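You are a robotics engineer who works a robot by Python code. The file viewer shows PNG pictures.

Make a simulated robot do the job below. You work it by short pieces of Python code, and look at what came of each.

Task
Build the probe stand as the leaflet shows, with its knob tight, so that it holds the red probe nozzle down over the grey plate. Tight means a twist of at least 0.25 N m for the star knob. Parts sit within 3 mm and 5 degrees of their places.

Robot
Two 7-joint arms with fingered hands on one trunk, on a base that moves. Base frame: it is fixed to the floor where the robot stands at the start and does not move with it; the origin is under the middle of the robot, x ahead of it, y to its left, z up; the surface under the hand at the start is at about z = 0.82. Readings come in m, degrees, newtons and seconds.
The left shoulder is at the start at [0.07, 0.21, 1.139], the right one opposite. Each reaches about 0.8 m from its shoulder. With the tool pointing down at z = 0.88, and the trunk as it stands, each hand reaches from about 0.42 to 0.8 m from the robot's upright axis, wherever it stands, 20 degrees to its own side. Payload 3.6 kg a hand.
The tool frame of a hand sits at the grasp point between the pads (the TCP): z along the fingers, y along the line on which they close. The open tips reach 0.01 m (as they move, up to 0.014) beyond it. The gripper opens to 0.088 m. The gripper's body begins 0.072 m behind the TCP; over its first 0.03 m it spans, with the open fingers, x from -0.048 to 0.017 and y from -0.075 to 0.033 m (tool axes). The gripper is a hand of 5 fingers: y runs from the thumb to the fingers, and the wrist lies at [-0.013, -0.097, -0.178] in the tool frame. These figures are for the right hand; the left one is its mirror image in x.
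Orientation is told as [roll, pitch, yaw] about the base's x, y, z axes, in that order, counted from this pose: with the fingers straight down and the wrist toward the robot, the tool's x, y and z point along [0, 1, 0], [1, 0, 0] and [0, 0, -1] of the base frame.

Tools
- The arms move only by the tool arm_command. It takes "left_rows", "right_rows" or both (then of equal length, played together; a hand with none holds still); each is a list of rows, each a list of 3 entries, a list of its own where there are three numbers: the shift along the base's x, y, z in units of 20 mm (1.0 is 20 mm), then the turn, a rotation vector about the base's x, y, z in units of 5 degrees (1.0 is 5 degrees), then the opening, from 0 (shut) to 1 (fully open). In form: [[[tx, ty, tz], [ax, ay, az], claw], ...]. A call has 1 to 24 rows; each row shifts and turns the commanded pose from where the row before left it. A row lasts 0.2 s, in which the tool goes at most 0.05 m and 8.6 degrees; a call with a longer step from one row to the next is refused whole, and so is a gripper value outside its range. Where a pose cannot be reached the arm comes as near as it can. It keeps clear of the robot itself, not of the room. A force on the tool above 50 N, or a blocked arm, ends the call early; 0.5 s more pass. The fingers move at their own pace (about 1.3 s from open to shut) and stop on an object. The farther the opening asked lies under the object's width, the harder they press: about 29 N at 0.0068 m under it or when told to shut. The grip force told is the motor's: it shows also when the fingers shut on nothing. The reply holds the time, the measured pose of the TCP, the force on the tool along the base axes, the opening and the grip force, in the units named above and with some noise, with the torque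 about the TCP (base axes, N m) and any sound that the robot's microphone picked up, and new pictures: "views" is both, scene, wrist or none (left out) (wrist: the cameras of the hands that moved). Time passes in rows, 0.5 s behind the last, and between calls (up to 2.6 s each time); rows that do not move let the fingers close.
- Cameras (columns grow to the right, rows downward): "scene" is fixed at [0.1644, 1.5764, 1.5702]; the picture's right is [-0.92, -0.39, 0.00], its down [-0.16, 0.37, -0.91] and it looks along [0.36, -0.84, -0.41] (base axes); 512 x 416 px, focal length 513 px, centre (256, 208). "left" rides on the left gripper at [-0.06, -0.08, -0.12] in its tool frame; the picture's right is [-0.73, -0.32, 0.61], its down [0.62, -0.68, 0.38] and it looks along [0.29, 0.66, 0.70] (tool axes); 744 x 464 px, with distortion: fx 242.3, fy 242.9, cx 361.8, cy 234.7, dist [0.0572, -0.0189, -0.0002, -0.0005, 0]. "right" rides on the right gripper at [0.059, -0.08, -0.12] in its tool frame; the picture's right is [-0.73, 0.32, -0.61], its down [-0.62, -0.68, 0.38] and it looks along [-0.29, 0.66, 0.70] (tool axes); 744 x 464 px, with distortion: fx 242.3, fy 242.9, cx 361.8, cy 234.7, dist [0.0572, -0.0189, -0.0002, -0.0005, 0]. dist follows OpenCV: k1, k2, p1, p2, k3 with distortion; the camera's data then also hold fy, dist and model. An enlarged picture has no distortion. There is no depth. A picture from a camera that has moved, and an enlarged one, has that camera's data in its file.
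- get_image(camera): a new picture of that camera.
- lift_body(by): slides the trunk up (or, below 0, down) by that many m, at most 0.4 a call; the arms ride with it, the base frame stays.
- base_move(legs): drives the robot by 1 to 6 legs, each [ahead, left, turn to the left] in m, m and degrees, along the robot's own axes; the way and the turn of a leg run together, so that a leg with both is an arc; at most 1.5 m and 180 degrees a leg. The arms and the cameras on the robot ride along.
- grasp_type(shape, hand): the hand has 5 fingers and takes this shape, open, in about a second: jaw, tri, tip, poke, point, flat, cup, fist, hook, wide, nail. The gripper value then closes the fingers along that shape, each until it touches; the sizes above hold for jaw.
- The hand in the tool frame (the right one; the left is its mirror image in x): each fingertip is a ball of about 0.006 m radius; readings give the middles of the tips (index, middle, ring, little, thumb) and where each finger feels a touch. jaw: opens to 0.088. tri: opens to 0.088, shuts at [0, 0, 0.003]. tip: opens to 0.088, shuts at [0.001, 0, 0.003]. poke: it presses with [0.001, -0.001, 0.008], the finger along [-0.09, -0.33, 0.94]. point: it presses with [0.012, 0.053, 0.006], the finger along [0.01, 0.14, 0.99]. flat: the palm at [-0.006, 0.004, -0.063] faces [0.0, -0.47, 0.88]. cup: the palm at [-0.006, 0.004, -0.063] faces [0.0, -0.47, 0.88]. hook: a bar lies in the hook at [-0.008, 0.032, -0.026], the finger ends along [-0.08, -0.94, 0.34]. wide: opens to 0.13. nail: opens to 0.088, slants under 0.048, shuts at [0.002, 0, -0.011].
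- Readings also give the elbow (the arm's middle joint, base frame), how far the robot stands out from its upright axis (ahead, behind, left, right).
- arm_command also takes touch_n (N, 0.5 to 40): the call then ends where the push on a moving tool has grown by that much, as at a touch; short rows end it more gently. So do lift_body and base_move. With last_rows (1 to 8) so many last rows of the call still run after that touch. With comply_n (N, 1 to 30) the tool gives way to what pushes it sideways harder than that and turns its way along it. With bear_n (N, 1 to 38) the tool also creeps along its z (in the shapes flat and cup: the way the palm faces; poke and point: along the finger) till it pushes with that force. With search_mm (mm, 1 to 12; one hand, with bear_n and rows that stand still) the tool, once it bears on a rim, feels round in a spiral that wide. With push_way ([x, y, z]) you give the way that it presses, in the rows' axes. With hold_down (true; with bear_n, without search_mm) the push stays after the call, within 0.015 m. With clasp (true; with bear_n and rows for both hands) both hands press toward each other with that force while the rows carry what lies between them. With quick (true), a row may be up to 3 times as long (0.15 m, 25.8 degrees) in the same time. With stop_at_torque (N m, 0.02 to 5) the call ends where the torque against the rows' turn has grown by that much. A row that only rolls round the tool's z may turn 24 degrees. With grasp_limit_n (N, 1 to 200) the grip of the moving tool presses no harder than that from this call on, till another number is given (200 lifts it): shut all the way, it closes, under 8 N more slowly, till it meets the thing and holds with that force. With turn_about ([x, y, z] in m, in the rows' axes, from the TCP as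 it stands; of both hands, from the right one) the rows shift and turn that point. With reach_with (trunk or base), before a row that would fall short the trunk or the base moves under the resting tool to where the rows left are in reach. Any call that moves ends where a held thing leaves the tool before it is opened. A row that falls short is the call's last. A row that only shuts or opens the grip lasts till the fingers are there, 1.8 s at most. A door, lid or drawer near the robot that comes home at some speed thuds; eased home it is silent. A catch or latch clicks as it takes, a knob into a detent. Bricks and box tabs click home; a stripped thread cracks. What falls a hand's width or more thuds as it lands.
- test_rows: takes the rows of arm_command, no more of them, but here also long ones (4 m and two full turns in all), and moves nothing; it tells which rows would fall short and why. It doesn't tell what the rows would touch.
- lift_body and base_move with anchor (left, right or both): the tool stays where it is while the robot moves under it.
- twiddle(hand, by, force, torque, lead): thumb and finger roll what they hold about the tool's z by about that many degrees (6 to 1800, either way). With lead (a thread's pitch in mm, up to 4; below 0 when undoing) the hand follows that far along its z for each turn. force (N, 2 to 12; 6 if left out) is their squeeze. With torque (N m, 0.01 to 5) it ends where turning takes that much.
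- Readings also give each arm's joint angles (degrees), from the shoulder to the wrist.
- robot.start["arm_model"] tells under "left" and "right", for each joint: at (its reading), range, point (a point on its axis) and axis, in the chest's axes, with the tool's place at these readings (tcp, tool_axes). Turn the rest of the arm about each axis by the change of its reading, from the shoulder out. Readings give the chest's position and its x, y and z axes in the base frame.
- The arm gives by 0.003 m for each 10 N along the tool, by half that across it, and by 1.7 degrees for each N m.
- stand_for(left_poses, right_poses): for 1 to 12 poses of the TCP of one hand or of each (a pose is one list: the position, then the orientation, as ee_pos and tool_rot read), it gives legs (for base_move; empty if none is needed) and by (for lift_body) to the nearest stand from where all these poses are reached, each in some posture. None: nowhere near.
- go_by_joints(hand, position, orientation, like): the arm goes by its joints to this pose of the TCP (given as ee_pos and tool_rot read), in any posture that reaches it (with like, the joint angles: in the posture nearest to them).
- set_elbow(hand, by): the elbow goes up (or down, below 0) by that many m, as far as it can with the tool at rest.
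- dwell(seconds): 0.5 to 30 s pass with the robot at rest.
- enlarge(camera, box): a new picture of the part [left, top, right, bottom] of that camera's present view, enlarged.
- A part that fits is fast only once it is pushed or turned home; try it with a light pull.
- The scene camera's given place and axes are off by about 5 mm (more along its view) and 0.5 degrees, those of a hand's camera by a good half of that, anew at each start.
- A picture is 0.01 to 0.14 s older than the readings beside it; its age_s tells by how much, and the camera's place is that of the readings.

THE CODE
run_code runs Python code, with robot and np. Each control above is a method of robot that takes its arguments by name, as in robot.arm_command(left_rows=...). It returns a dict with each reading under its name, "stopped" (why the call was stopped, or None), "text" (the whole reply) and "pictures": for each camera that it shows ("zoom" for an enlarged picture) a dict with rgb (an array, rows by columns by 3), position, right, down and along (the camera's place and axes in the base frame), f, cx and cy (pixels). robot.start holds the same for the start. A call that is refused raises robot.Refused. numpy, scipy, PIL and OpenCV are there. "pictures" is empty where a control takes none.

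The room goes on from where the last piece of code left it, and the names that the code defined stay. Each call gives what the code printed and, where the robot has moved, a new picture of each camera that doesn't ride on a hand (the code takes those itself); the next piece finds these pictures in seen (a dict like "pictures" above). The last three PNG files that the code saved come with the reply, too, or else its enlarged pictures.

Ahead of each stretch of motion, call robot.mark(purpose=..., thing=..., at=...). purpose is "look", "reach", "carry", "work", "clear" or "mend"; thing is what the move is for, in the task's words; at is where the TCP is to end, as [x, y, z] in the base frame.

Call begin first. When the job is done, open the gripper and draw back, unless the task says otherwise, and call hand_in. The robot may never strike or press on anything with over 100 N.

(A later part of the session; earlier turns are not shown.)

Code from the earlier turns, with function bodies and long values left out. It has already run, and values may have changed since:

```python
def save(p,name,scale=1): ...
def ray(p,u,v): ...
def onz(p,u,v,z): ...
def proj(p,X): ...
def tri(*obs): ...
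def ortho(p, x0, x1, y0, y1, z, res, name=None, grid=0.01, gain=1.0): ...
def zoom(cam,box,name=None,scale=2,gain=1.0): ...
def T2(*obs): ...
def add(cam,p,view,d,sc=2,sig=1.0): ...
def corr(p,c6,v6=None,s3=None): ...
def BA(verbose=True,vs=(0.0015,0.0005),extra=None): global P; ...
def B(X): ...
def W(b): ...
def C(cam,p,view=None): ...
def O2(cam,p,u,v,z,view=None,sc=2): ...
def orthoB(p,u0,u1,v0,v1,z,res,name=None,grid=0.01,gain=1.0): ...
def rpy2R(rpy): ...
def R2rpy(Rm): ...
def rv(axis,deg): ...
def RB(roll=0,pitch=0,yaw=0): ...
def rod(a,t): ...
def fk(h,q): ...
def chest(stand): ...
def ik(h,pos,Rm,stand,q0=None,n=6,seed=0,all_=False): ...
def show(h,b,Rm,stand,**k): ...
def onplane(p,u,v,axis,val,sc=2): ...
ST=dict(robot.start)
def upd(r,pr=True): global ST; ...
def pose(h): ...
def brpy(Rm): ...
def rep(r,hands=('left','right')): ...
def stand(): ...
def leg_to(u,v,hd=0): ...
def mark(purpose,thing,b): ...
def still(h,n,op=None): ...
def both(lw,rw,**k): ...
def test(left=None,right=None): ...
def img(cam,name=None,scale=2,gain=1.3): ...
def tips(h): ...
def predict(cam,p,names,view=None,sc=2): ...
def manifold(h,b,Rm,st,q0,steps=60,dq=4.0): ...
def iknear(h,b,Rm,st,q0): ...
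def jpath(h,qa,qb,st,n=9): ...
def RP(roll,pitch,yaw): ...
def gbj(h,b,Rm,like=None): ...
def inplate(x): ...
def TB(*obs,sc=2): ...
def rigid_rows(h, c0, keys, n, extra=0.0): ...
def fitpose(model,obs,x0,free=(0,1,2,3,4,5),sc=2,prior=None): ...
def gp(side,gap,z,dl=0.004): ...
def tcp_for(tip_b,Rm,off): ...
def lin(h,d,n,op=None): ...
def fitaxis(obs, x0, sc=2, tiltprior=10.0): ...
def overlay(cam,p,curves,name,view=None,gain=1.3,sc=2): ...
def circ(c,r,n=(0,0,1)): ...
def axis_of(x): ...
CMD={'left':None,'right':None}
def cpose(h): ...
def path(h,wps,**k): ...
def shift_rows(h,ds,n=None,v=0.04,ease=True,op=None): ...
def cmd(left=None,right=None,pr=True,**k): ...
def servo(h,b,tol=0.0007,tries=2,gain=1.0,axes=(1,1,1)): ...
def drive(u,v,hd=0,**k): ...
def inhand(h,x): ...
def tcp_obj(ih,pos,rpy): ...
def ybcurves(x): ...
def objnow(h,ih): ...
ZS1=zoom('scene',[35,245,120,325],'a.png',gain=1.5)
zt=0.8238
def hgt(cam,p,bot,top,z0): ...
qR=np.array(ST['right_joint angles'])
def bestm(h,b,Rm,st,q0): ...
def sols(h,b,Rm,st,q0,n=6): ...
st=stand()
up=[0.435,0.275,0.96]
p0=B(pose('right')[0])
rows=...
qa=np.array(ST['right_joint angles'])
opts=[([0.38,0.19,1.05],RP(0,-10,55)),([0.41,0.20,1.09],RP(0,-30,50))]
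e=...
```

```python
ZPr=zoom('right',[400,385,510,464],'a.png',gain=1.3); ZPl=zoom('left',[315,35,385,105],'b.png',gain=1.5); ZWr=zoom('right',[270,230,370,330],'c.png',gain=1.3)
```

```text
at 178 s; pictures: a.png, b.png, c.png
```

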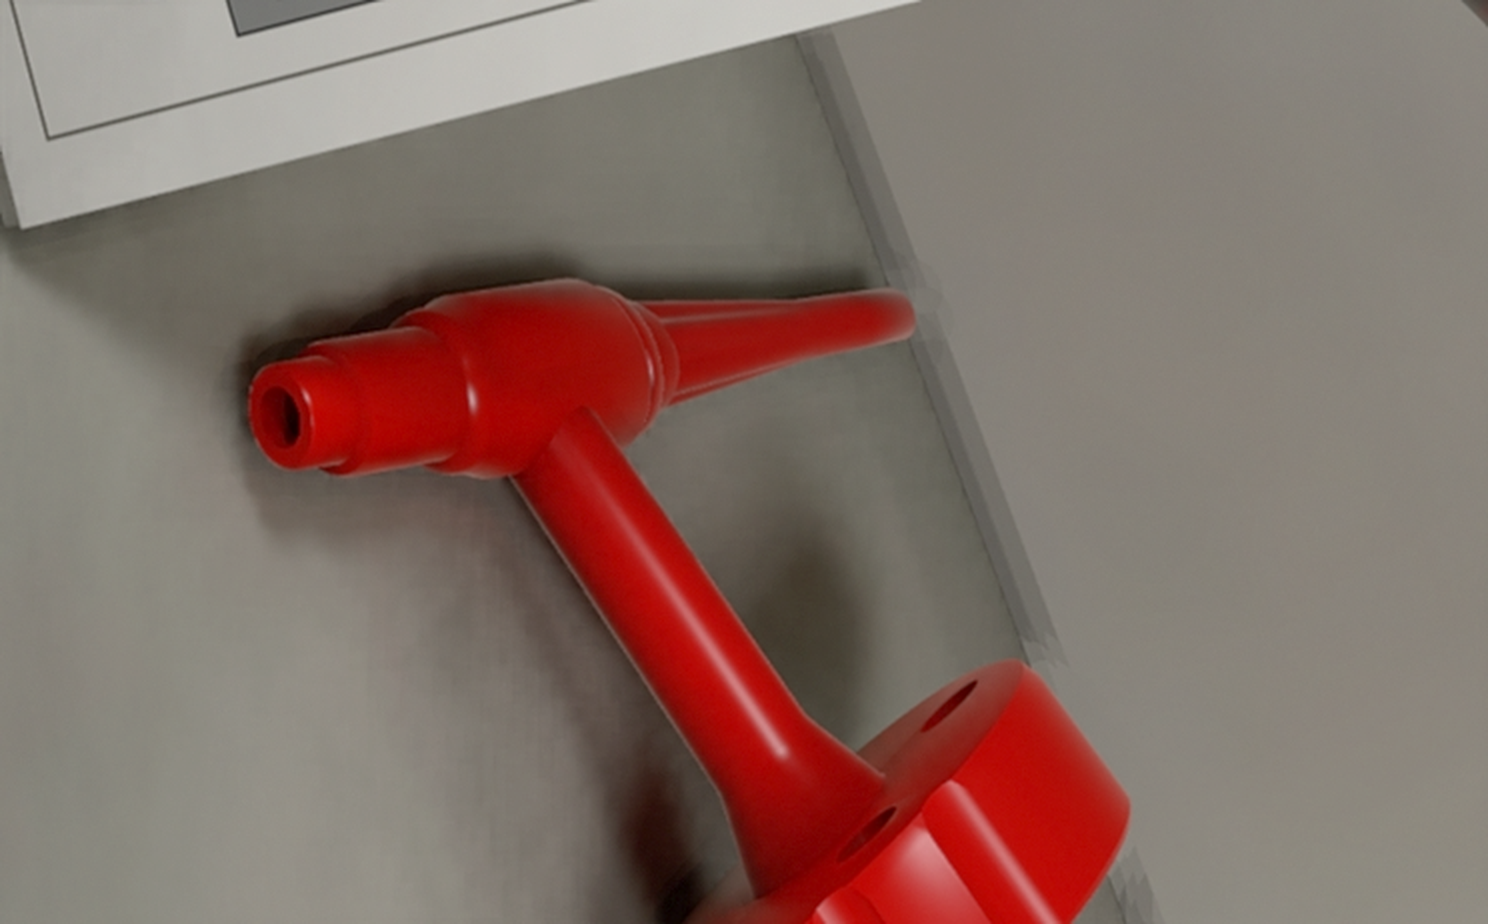

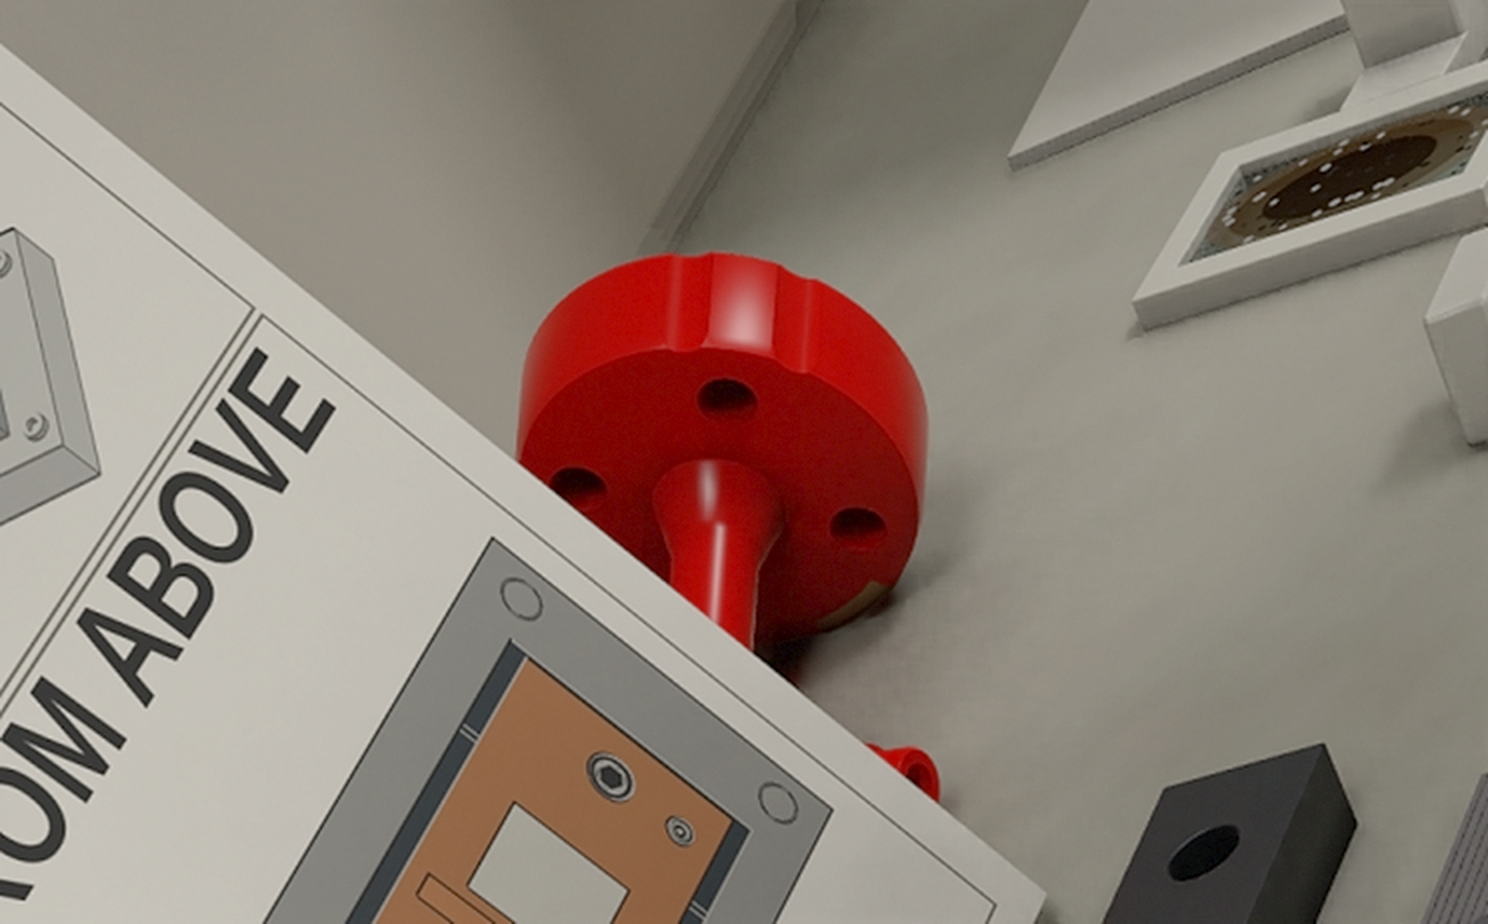

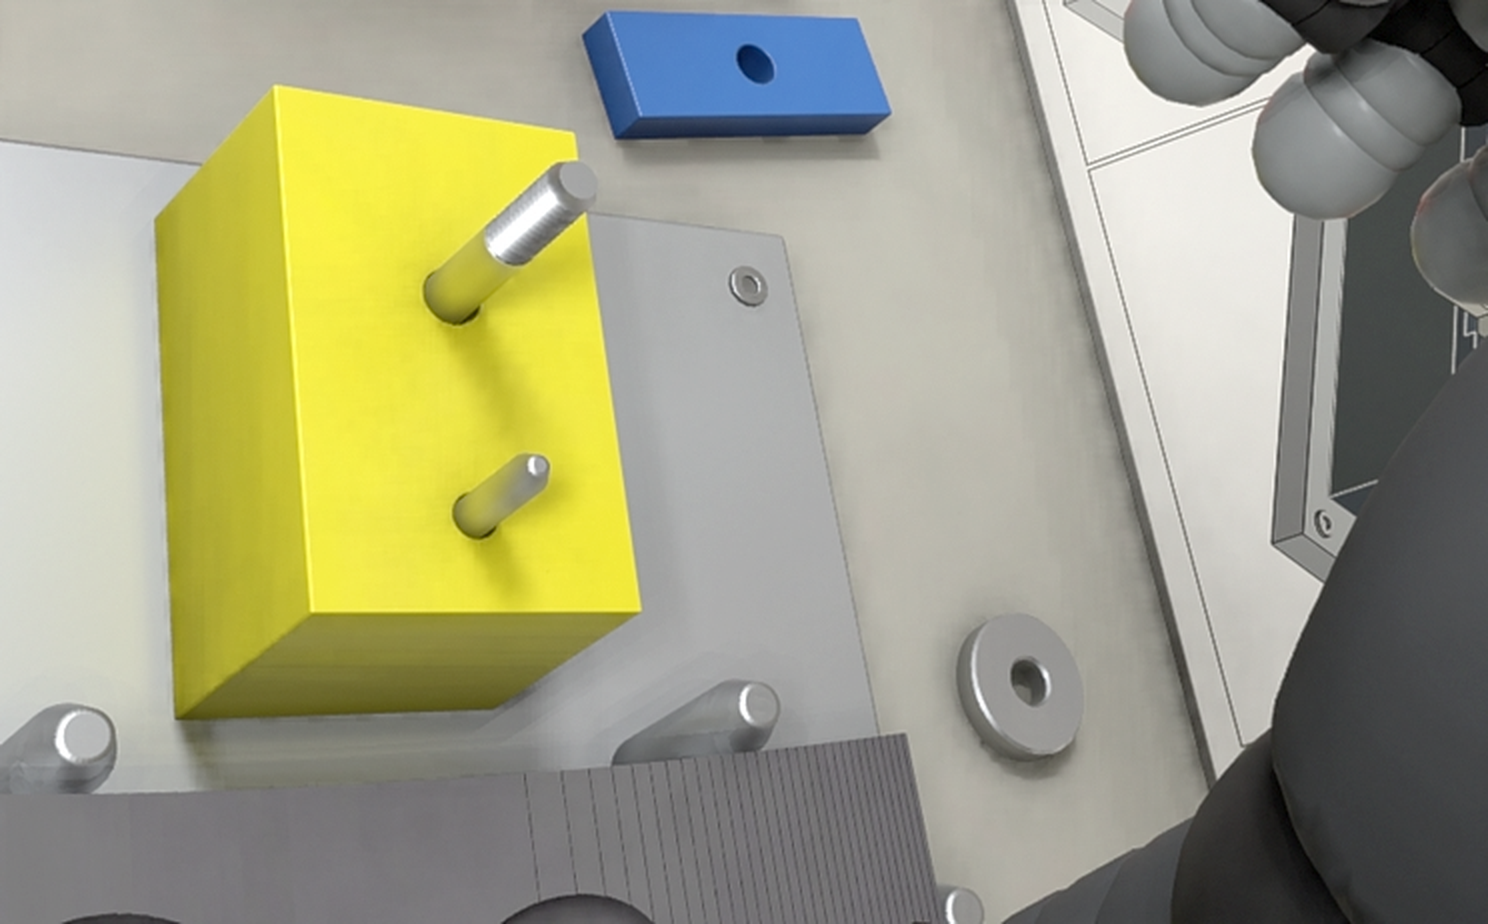

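```python
mark('reach','star knob',[0.588,1.166,0.965])
drive(0.075,1.0,0)
L8=img('left','a.png'); R8=img('right','b.png')
```

```text
t 181.9 stopped: None
  left [0.5968 1.1453 0.9662] [ -9.9  -0.1 -46.9] F [ 0.3  0.7 -0.3] T [ 0.   -0.01 -0.02] op 0.0528 gf 0.0 q [ 111.   56. -118.  106.  110.  -40.   -3.]
  right [0.5686 0.8321 1.0502] [-0.1 -9.9 53.8] F [-1.1 -0.2  0.1] T [-0.03  0.01 -0.01] op 0.0706 gf 0.1 q [100.  64. -89. 116. 100. -50.  -3.]
[ 0.082  0.993 -0.75   1.143]
at 182 s; pictures: scene, a.png, b.png
```

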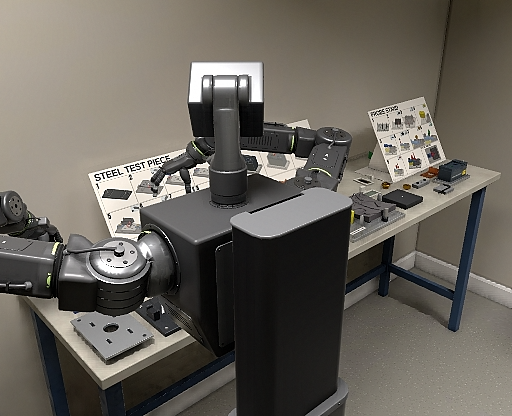

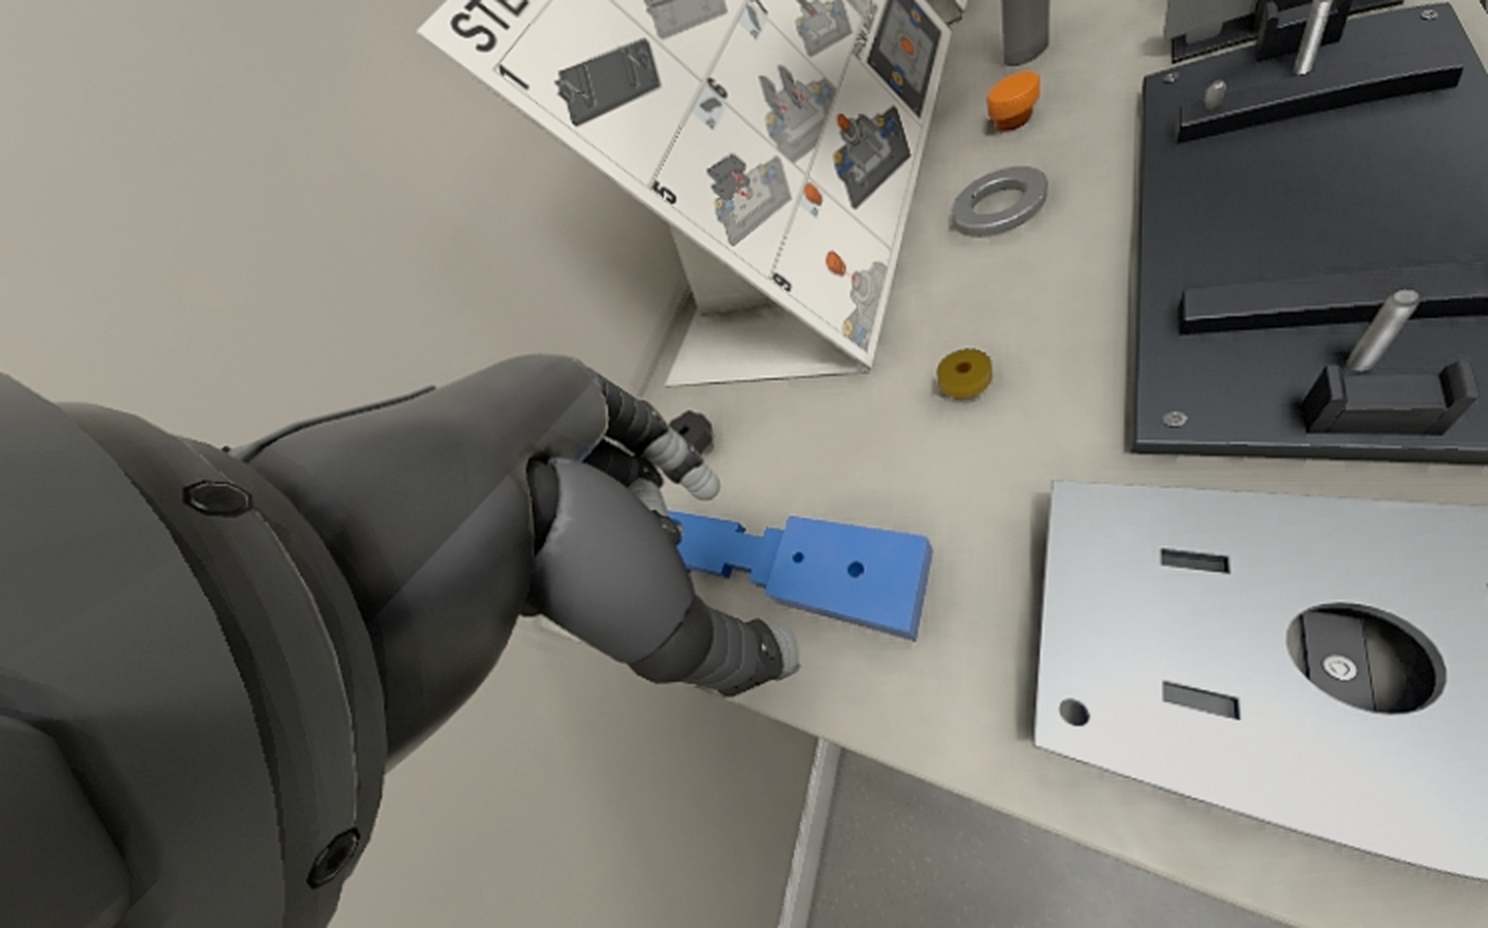

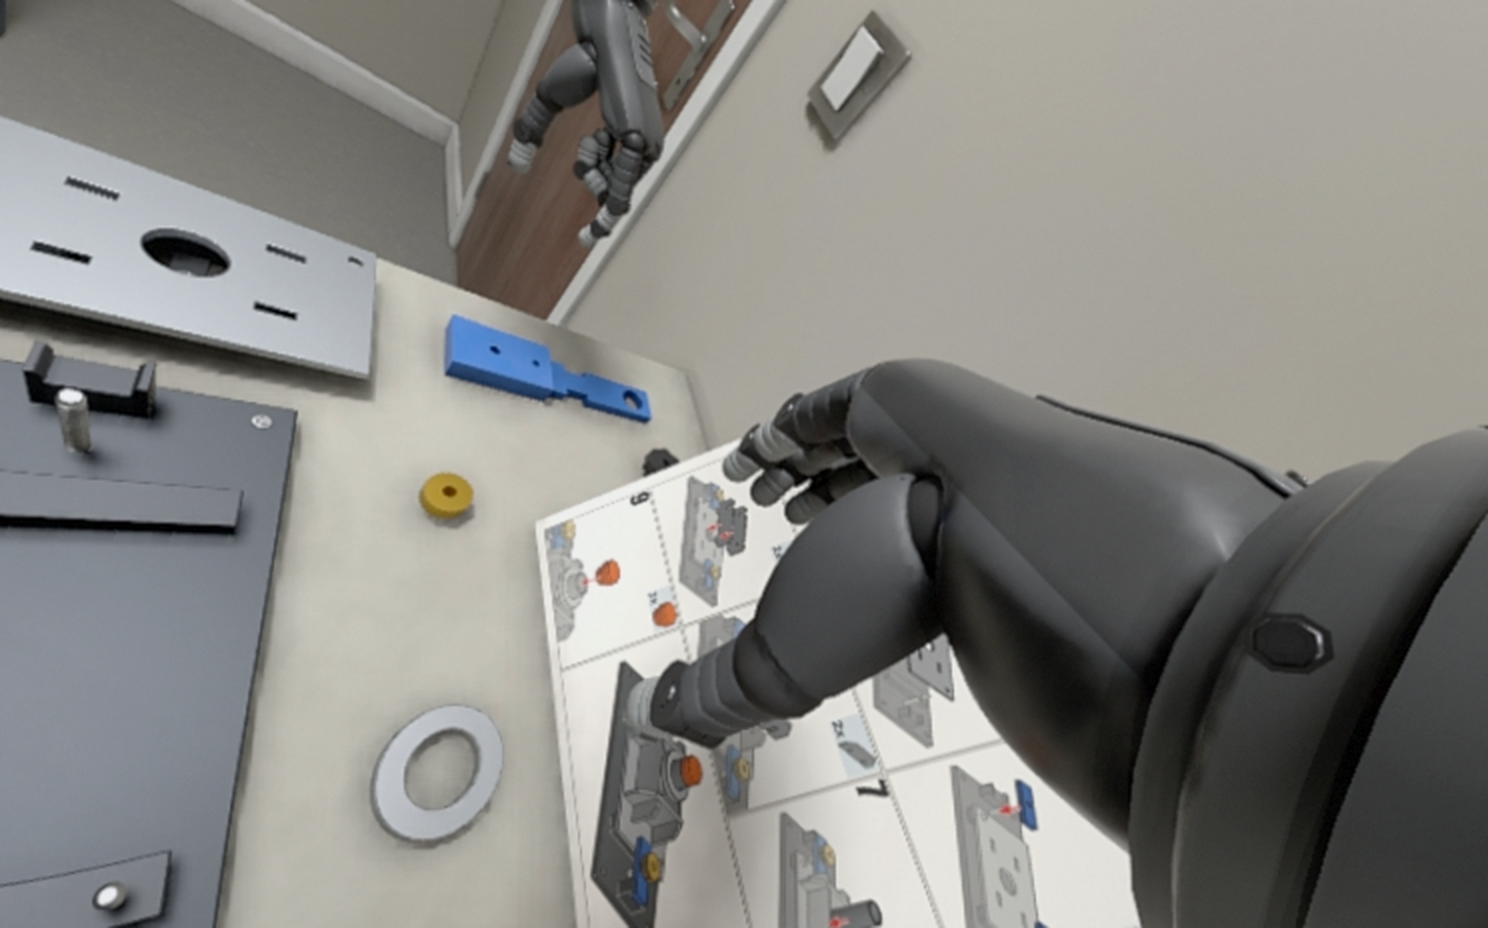

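```python
ZaL=zoom('left',[325,180,485,330],'a.png',gain=1.5); ZaR=zoom('right',[210,145,350,260],'b.png',gain=1.5)
ZSleaf=zoom('scene',[362,90,452,185],'c.png',gain=1.0)
```

```text
at 182 s; pictures: a.png, b.png, c.png
```

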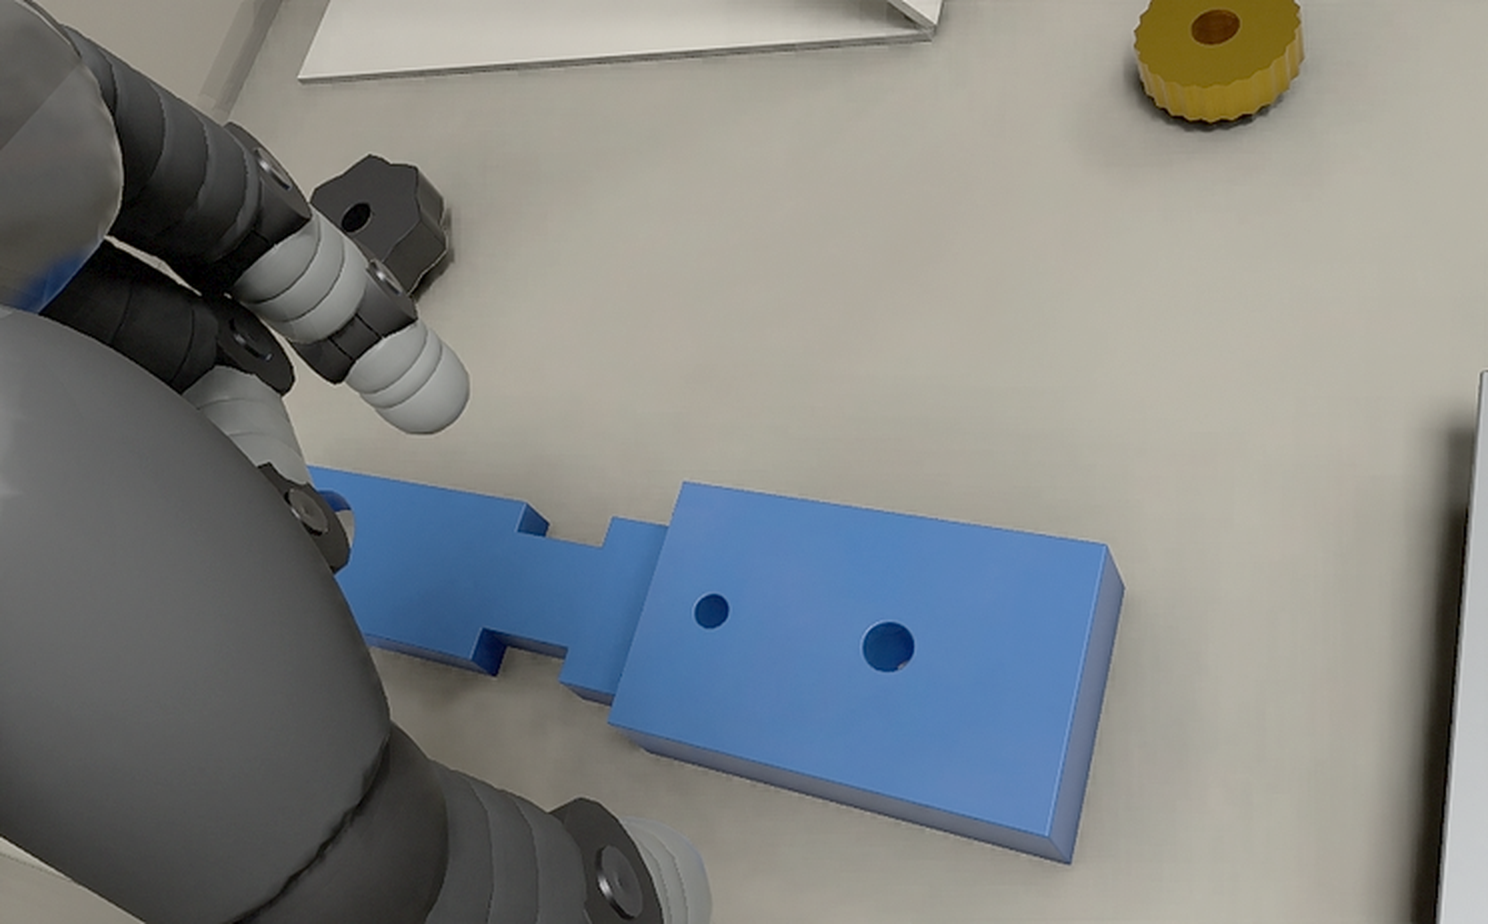

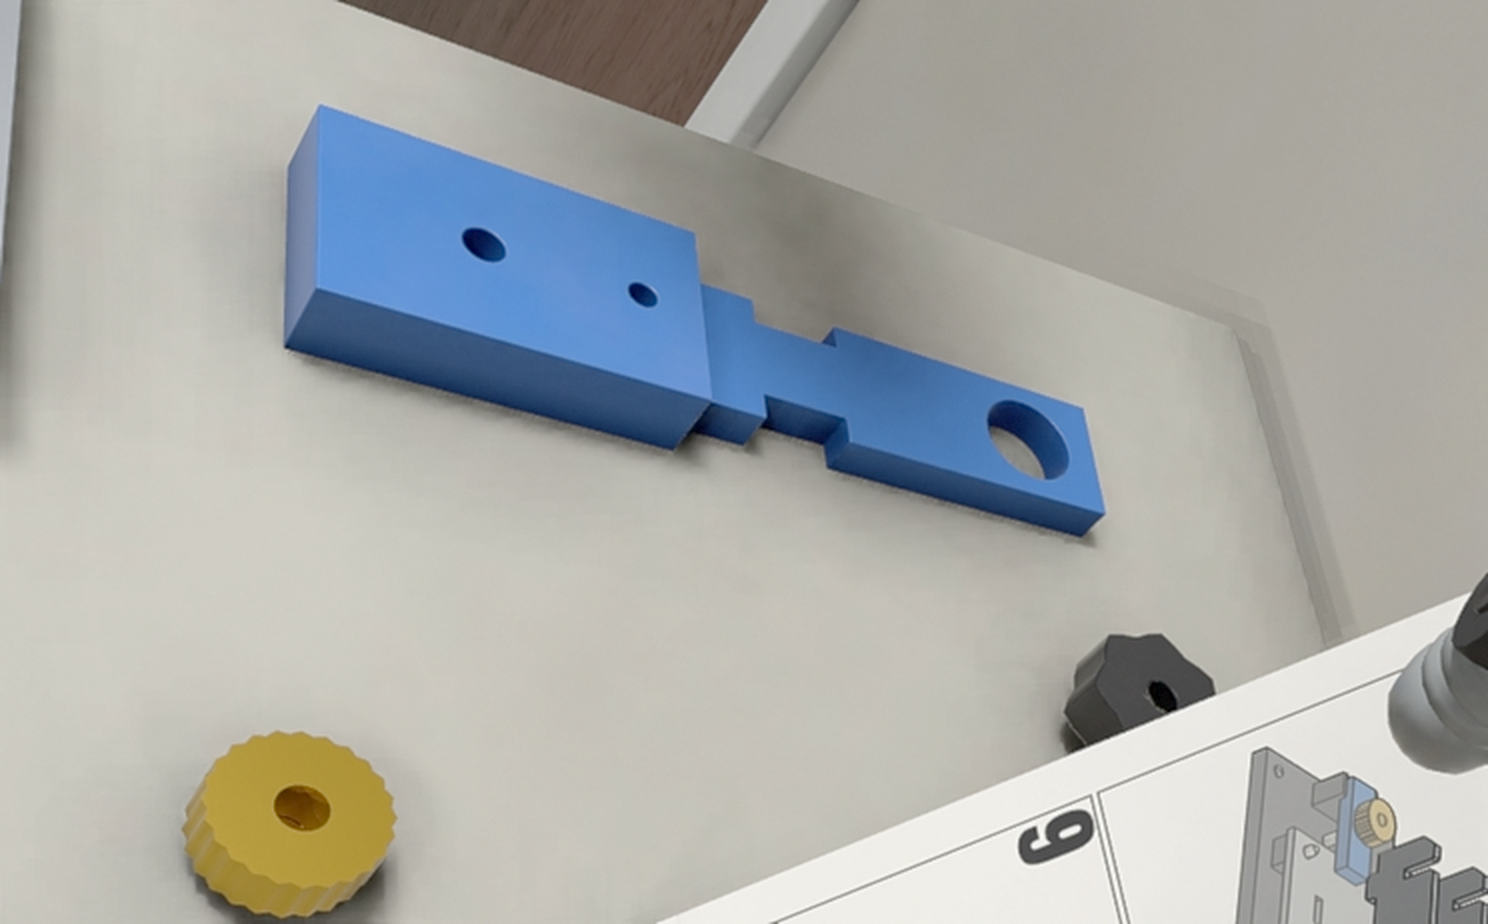

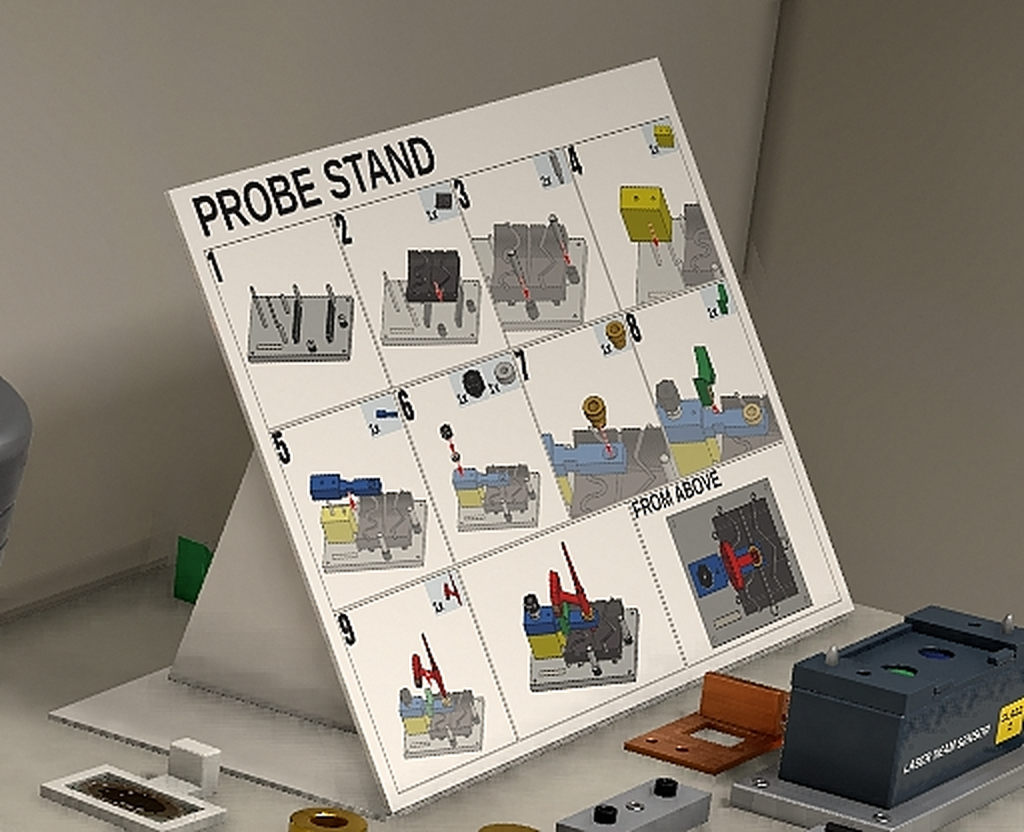

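```python
pL=dict(NL=(1048,836),NR=(1105,545),FR=(683,482),FL=(609,722),big=(888,647),sm=(711,611),NLb=(1071,863),NRb=(1124,588),nRo=(525,502),nRi=(517,532),nRn=(611,517),nRni=(603,546),nLo=(470,656),nLi=(483,628),nLn=(560,683),knob=(356,217),nutL=(1215,27))
pR=dict(NL=(320,104),NR=(317,288),FR=(711,400),FL=(695,233),big=(484,244),sm=(643,294),NRb=(284,346),NLb=(288,167),FRb=(674,450),tFL=(1083,408),tFR=(1105,513),tFRb=(1081,536),bore=(1028,440),nLo=(833,328),nRo=(849,443),nRi=(846,419),nRn=(764,416),nRni=(766,395),nLn=(751,298),knob=(1161,696),nutL=(302,807))
pS=dict(NL=(471,651),NR=(675,570),FR=(535,434),FL=(340,508),big=(518,551),sm=(459,492),NLb=(484,718),NRb=(684,638),tFL=(199,340),tFR=(333,292),nLo=(308,458),nLi=(337,449),nRo=(448,406),nRi=(423,416),nRn=(483,443),bore=(297,345),knob=(563,183))
AP={}
for k in pR:
    o=[('right',ZaR,*pR[k])]+([('left',ZaL,*pL[k])] if k in pL else [])
    s=''
    if len(o)>1: X,e=TB(*o); s+=f'{np.round(X,4)} {e}'; AP[k]=X
    if k in pS: X,e=TB(*o,('scene',ZS1,*pS[k])); s+=f'  +scene {np.round(X,4)} {e}'; AP.setdefault(k,X)
    print(k,s)
for uv in[(372,155),(416,167),(418,220),(388,268),(314,190)]: print(np.round(O2('left',ZaL,*uv,AP['knob'][2])-AP['knob'],4))
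for uv in[(1111,635),(1158,634),(1211,679),(1096,686)]: print(np.round(O2('right',ZaR,*uv,AP['knob'][2])-AP['knob'],4))
for uv in[(566,149),(627,155),(640,181),(597,211),(531,221),(488,203),(503,172)]:
    d=O2('scene',ZS1,*uv,AP['knob'][2])-O2('scene',ZS1,563,183,AP['knob'][2]); print(np.round(d,4),round(np.hypot(*d[:2]),4),round(np.degrees(np.arctan2(d[1],d[0]))))
print(hgt('scene',ZS1,(531,221),(535,266),AP['knob'][2]))
print(O2('left',ZaL,931,40,zt),O2('left',ZaL,300,82,zt))
```

```text
NL [0.5656 1.1329 0.8413] [0.1, 0.1]  +scene [0.5655 1.1322 0.8429] [0.8, 1.0, 1.0]
NR [0.5648 1.083  0.841 ] [0.2, 0.2]  +scene [0.5646 1.0822 0.8426] [0.7, 1.3, 1.3]
FR [0.6448 1.0816 0.8411] [0.3, 0.3]  +scene [0.6443 1.0807 0.8424] [0.6, 1.3, 1.2]
FL [0.6457 1.1313 0.8412] [0.1, 0.1]  +scene [0.645  1.1303 0.8427] [0.4, 1.3, 1.1]
big [0.5971 1.1075 0.8414] [0.1, 0.1]  +scene [0.5967 1.1066 0.8431] [0.7, 1.3, 1.2]
sm [0.6313 1.1068 0.8415] [0.2, 0.2]  +scene [0.6308 1.106  0.8431] [0.7, 1.2, 1.1]
NRb [0.5646 1.0834 0.8219] [0.1, 0.1]  +scene [0.5644 1.0826 0.8235] [0.6, 1.3, 1.2]
NLb [0.5655 1.1327 0.8217] [0.1, 0.1]  +scene [0.5654 1.1319 0.8237] [1.0, 1.1, 1.2]
FRb 
tFL   +scene [0.7573 1.12   0.8354] [0.2, 0.2]
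tFR   +scene [0.7564 1.0846 0.8356] [0.3, 0.3]
tFRb 
bore   +scene [0.7361 1.1025 0.8359] [0.6, 0.6]
nLo [0.6848 1.1232 0.8333] [0.5, 0.5]  +scene [0.6842 1.1225 0.8346] [0.9, 0.9, 1.0]
nRo [0.6843 1.0877 0.8327] [0.5, 0.5]  +scene [0.6836 1.0868 0.8344] [1.0, 1.4, 1.4]
nRi [0.6841 1.0947 0.8329] [0.2, 0.2]  +scene [0.6833 1.0937 0.8347] [0.6, 1.5, 1.4]
nRn [0.6624 1.0884 0.8333] [0.5, 0.5]  +scene [0.6618 1.0876 0.8346] [0.7, 1.3, 1.2]
nRni [0.6629 1.0948 0.8333] [0.1, 0.1]
nLn [0.6628 1.1245 0.8332] [0.0, 0.0]
knob [0.7533 1.0228 0.8437] [0.5, 0.5]  +scene [0.7527 1.0222 0.8448] [0.8, 1.1, 1.2]
nutL [0.5625 0.9701 0.8375] [0.2, 0.2]
[ 0.0039 -0.0192  0.    ]
[-0.012  -0.0155  0.    ]
[-0.0192  0.0003  0.    ]
[-0.0159  0.0142  0.    ]
[ 0.0185 -0.0083  0.    ]
[-0.0121  0.0152  0.    ]
[0.0032 0.0186 0.    ]
[0.0174 0.008  0.    ]
[-0.0203 -0.001   0.    ]
[ 0.0169 -0.0088  0.    ] 0.019 -27
[ 0.0025 -0.0196  0.    ] 0.0197 -83
[-0.013  -0.0158  0.    ] 0.0205 -129
[-0.0202 -0.0001  0.    ] 0.0202 -180
[-0.0132  0.0152  0.    ] 0.0202 131
[0.0035 0.0196 0.    ] 0.0199 80
[0.0166 0.0094 0.    ] 0.0191 30
(array([0.7426, 1.0352, 0.8437]), array([0.7429, 1.036 , 0.83  ]))
[0.6253 0.9586 0.8238] [0.8163 0.9627 0.8238]
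at 182 s; pictures: none, as the robot has not moved
```

```python
KN=np.array([0.753,1.0225,0.8425])
mark('reach','star knob',KN)
rows=path('left',[([0.70,1.07,0.925],RB(-3,0,-33),0.62),(KN+[0,0.001,0.03],RB(0,0,-26),0.62)],v=0.032)
test(left=rows); cmd(left=rows)
ZkL=zoom('left',[310,230,440,350],'a.png',gain=1.6); ZkR=zoom('right',[280,170,380,260],'b.png',gain=1.6)
print(tips('left'))
```

```text
test: every row is in reach
left fingertips at the last pose, as now bent (base frame): [[1.126, 0.6, 0.868], [1.11, 0.633, 0.911], [1.118, 0.642, 0.918], [1.125, 0.65, 0.923], [1.085, 0.65, 0.868]]
t 184.2 stopped: None
  left [0.7526 1.0214 0.8702] [ -0.1  -0.2 -26.2] F [0.5 0.4 0.3] T [ 0.01 -0.01  0.01] op 0.0547 gf 0.1 q [  98.   13. -125.   64.   91.  -30.   34.]
   left joints allow a turn about the tool's z of [50.0, -80.0]
   lag mm left [-0.4 -2.1 -2.3]
[[0.7823 1.007  0.8672]
 [0.7521 1.0308 0.9097]
 [0.7569 1.0438 0.9169]
 [0.76   1.0522 0.9222]
 [0.7227 1.0366 0.8666]]
at 184 s; pictures: scene, a.png, b.png
```

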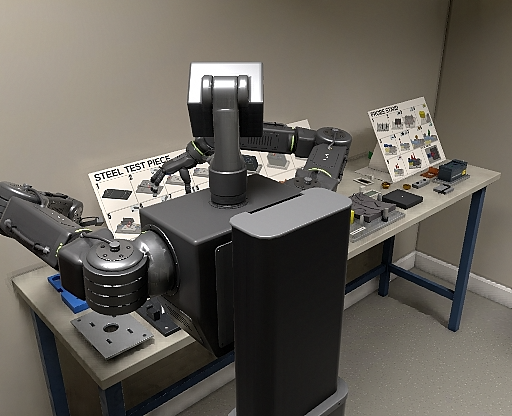

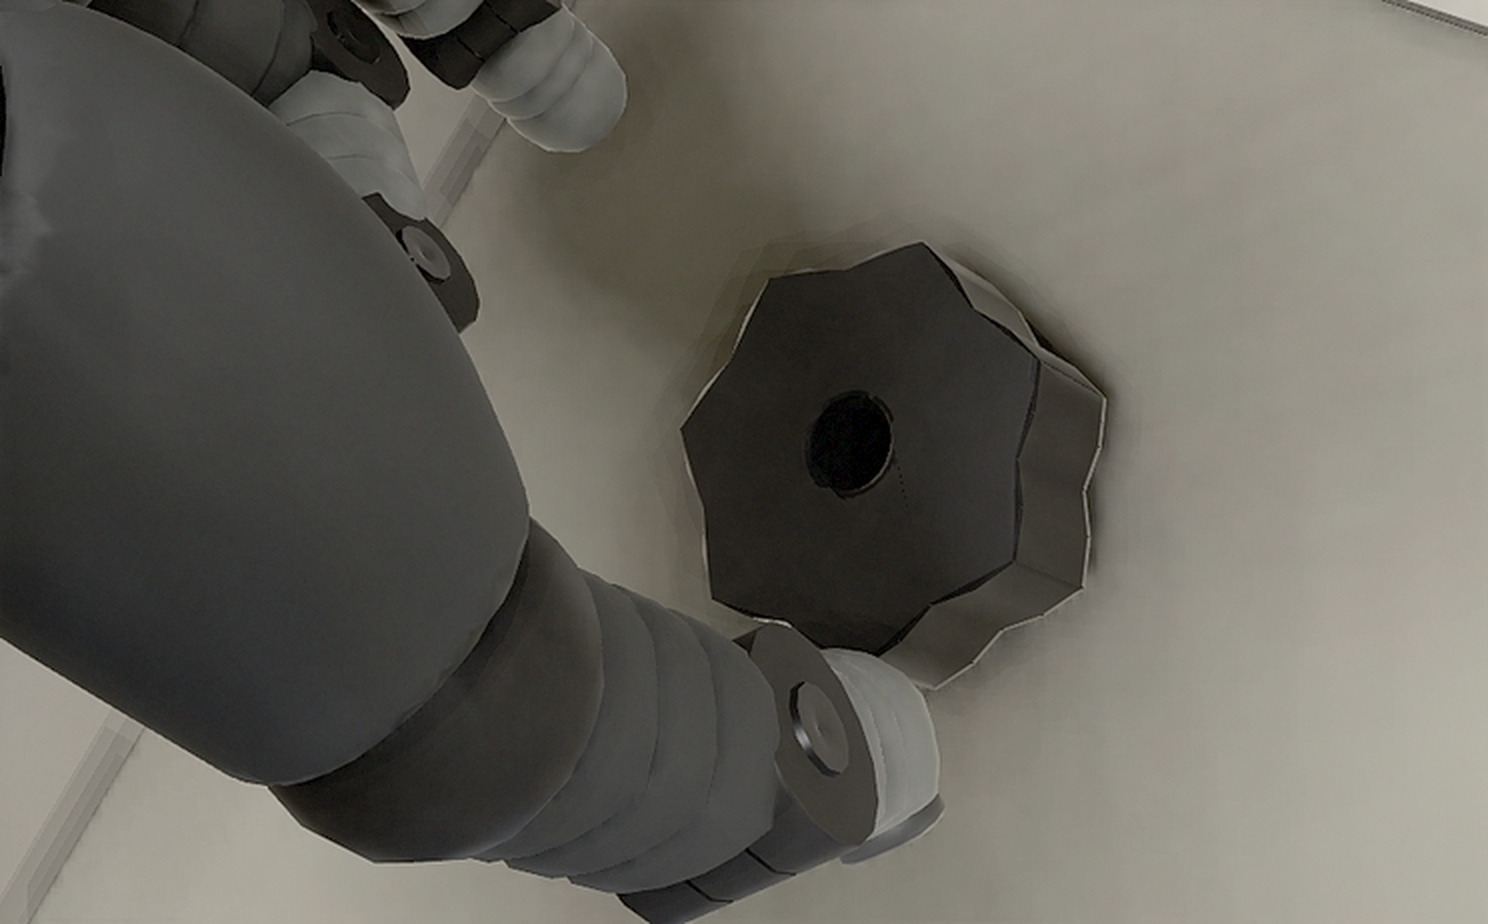

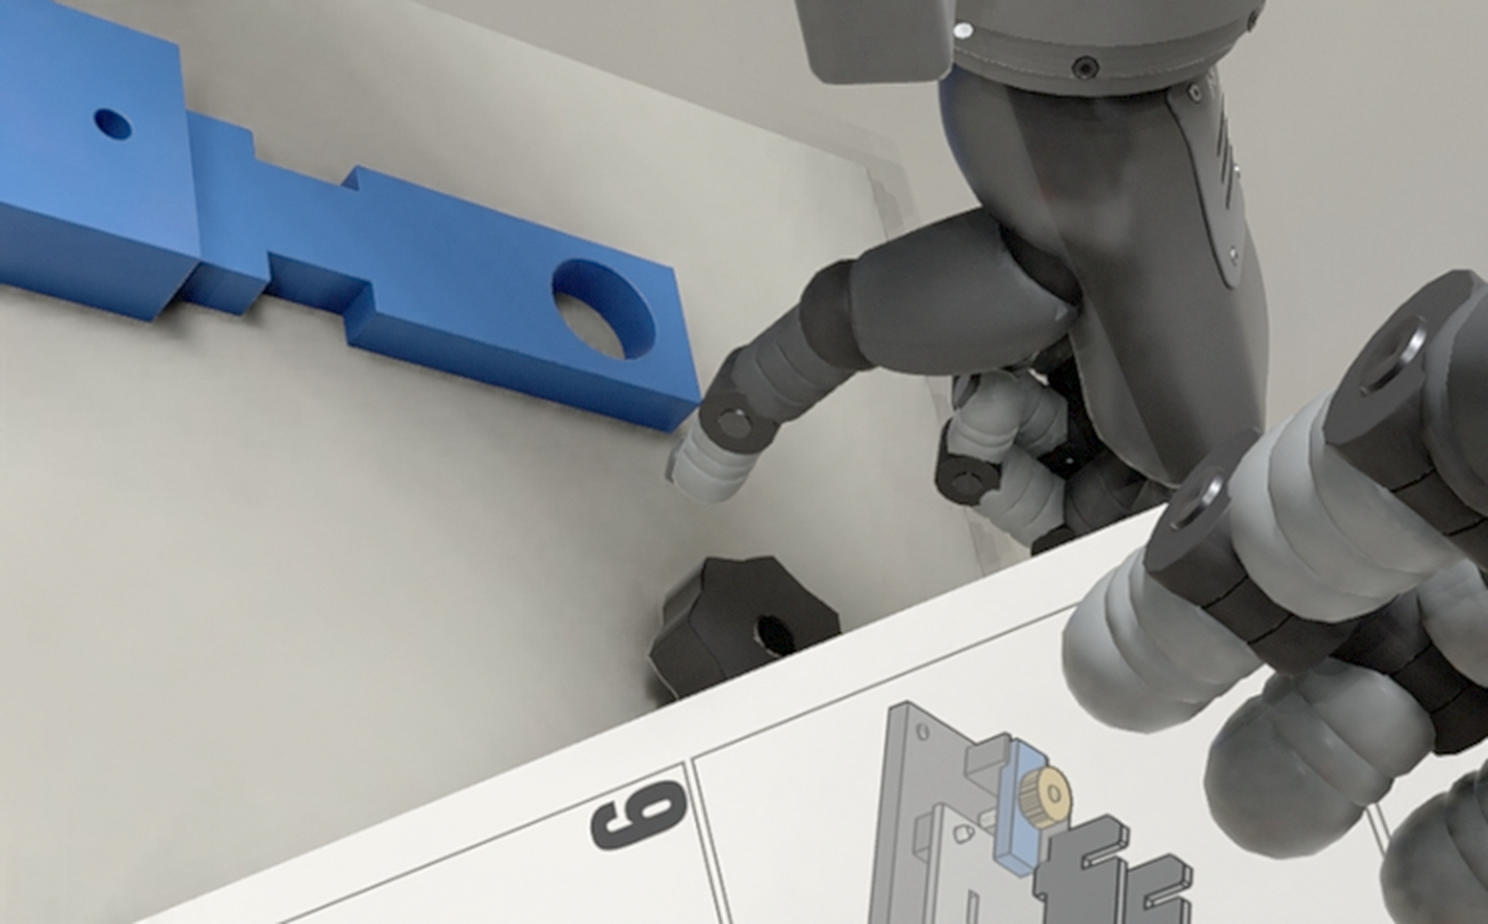

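```python
print(TB(('left',ZkL,850,443),('left',ZaL,356,217),('right',ZkR,774,636)), TB(('left',ZkL,850,443),('right',ZkR,774,636)), TB(('left',ZkL,850,443),('left',ZaL,356,217)))
lob=[(770,279),(922,243),(1038,358),(1016,562),(862,672),(713,599),(681,429)]
for z in(0.8435,0.845):
    Q=np.array([O2('left',ZkL,*uv,z) for uv in lob]); c0=O2('left',ZkL,850,443,z); print(np.round(c0,4),np.round(np.hypot(*(Q-c0)[:,:2].T),4),np.round(np.degrees(np.arctan2((Q-c0)[:,1],(Q-c0)[:,0]))))
print(hgt('left',ZkL,(1038,358),(1106,398),0.844),hgt('left',ZkL,(1016,562),(1083,587),0.844))
print([round(np.hypot(*(O2('left',ZkL,*uv,.844)-O2('left',ZkL,850,443,.844))[:2]),4) for uv in [(846,270),(1018,460),(931,604),(702,508),(731,358)]])
```

```text
(array([0.7542, 1.0223, 0.8435]), [0.9, 0.2, 0.9]) (array([0.7535, 1.0219, 0.8443]), [0.9, 0.9]) (array([0.7555, 1.0218, 0.8425]), [0.2, 0.2])
[0.7551 1.0217 0.8435] [0.0204 0.0204 0.0206 0.021  0.0209 0.0204 0.0204] [ -26.  -78. -129.  180.  129.   77.   25.]
[0.7541 1.0216 0.845 ] [0.0202 0.0202 0.0204 0.0207 0.0207 0.0202 0.0202] [ -26.  -78. -129.  180.  129.   77.   25.]
(array([0.742 , 1.0056, 0.844 ]), array([0.742 , 1.0057, 0.8297])) (array([0.7339, 1.0218, 0.844 ]), array([0.7339, 1.0216, 0.8309]))
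[np.float64(0.0174), np.float64(0.0177), np.float64(0.0175), np.float64(0.0176), np.float64(0.0174)]
at 184 s; pictures: none, as the robot has not moved
```

```python
rows=lin('left',[0.003,-0.001,-0.012],2)+lin('left',[0,0,-0.017],4)
cmd(left=rows,touch_n=4)
print(np.round(B(pose('left')[0]),4))
ZkL=zoom('left',[310,230,440,350],'a.png',gain=1.6)
```

```text
t 186.0 stopped: None
  left [0.7564 1.0208 0.8424] [ -0.   -0.2 -26.2] F [ 0.7 -0.3  0.2] T [ 0.03 -0.01  0.  ] op 0.0547 gf 0.0 q [  93.   13. -122.   61.   87.  -31.   33.]
   left joints allow a turn about the tool's z of [0.0, -70.0]
   lag mm left [ 0.4 -1.7 -1.1]
[0.7564 1.0208 0.8424]
at 186 s; pictures: scene, a.png
```

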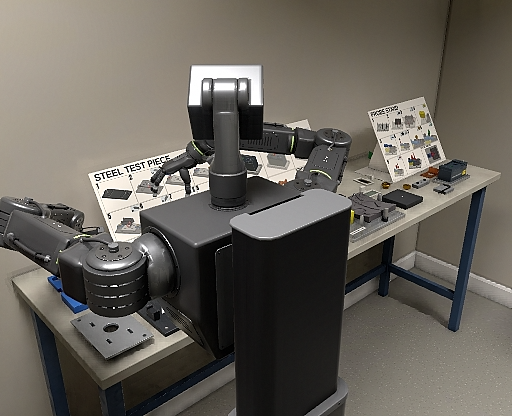

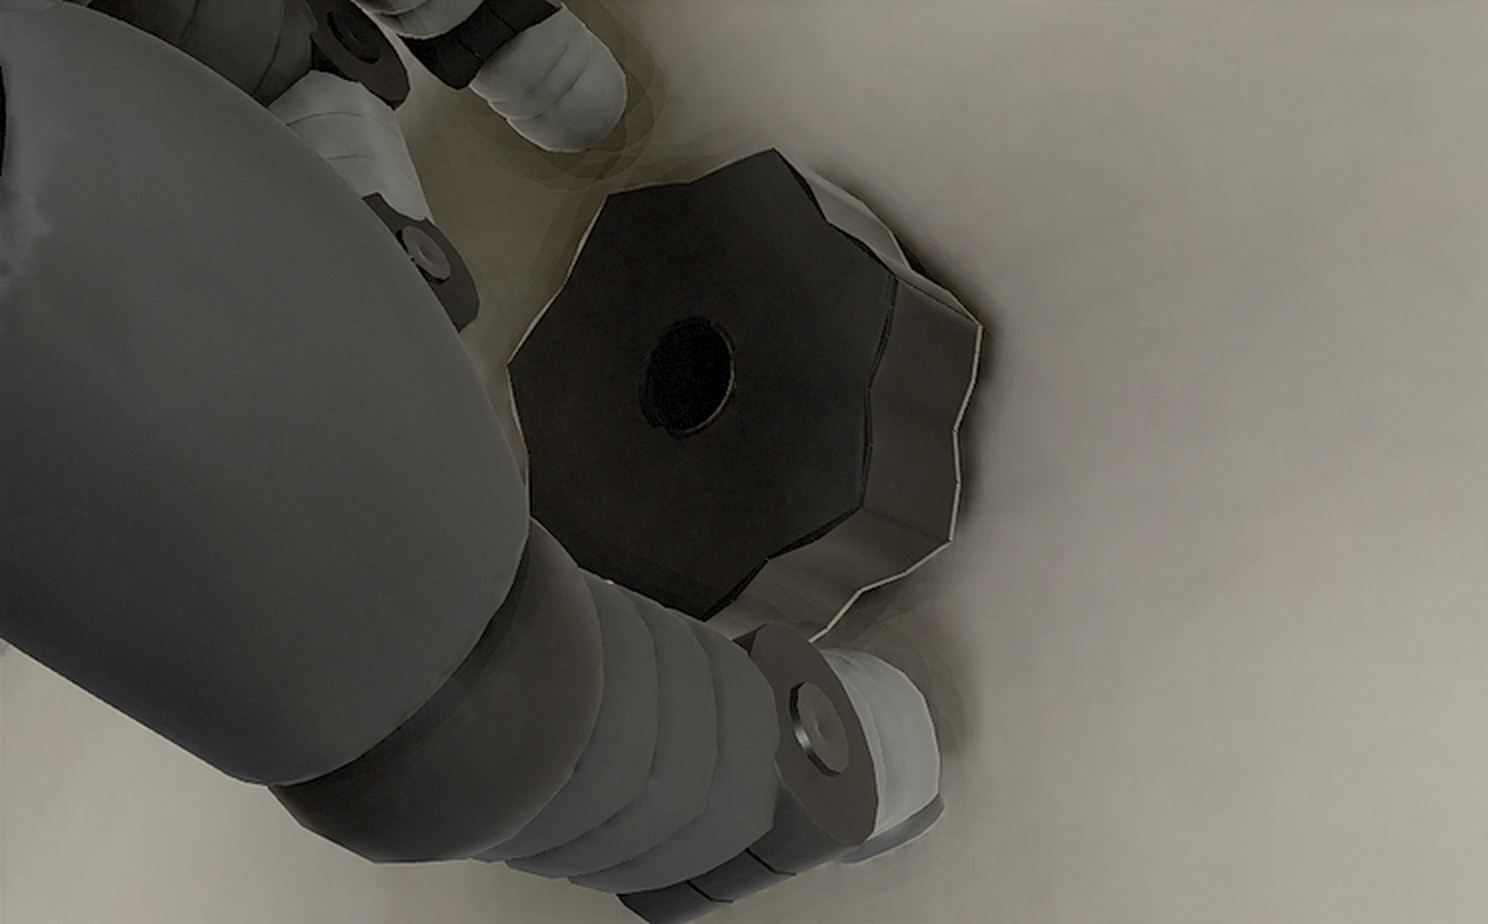

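```python
def knobfit(cam,p,lob,hole=None,x0=None,extra=()):
    # lobes listed clockwise from above starting at index 0; model origin = top centre
    M={i:[0.0202*np.cos(-2*np.pi*i/7),0.0202*np.sin(-2*np.pi*i/7),0] for i in range(7)}
    obs=[(cam,p,M[i],*uv) for i,uv in lob.items()]+([(cam,p,[0,0,0],*hole)] if hole else [])+[(cam,p,[M[i][0],M[i][1],-0.014],*uv) for i,uv in extra]
    return fitpose({},obs,x0)
x,e=knobfit('left',ZkL,{0:(608,196),1:(774,149),2:(896,276),3:(861,507),4:(703,620),6:(508,364)},(688,376),[0.754,1.0217,0.845,0,0,-26],[(2,(982,326)),(3,(949,541))])
print(np.round(x,4),e); print(np.round(inhand('left',x)[0],4))
cmd(left=still('left',1,0.0)+still('left',2,0.0),grasp_limit_n=10)
ZkL=zoom('left',[310,230,440,350],'a.png',gain=1.6)
```

```text
[  0.7541   1.0215   0.8425   0.7758  -1.7411 -25.9046] [0.1 0.1 0.2 0.4 0.9 0.1 0.3 0.3 0.4]
[-0.0004 -0.0023 -0.0001]
t 188.0 stopped: None
  left [0.7564 1.0207 0.8421] [  0.1  -0.1 -26. ] F [ 0.4  0.6 -0.5] T [ 0.02 -0.02 -0.02] op 0.0337 gf 10.7 q [  93.   13. -122.   61.   87.  -31.   33.]
   left_mean force [0.08, 0.09, 0.01]
   left_touch [[-0.0013, 0.0179, 0.0025], None, None, None, [0.0001, -0.0212, 0.0019]]
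   right_mean force [-0.03, 0.07, 0.08]
   left joints allow a turn about the tool's z of [0.0, -80.0]
   lag mm left [ 0.4 -1.8 -1.4]
at 188 s; pictures: scene, a.png
```

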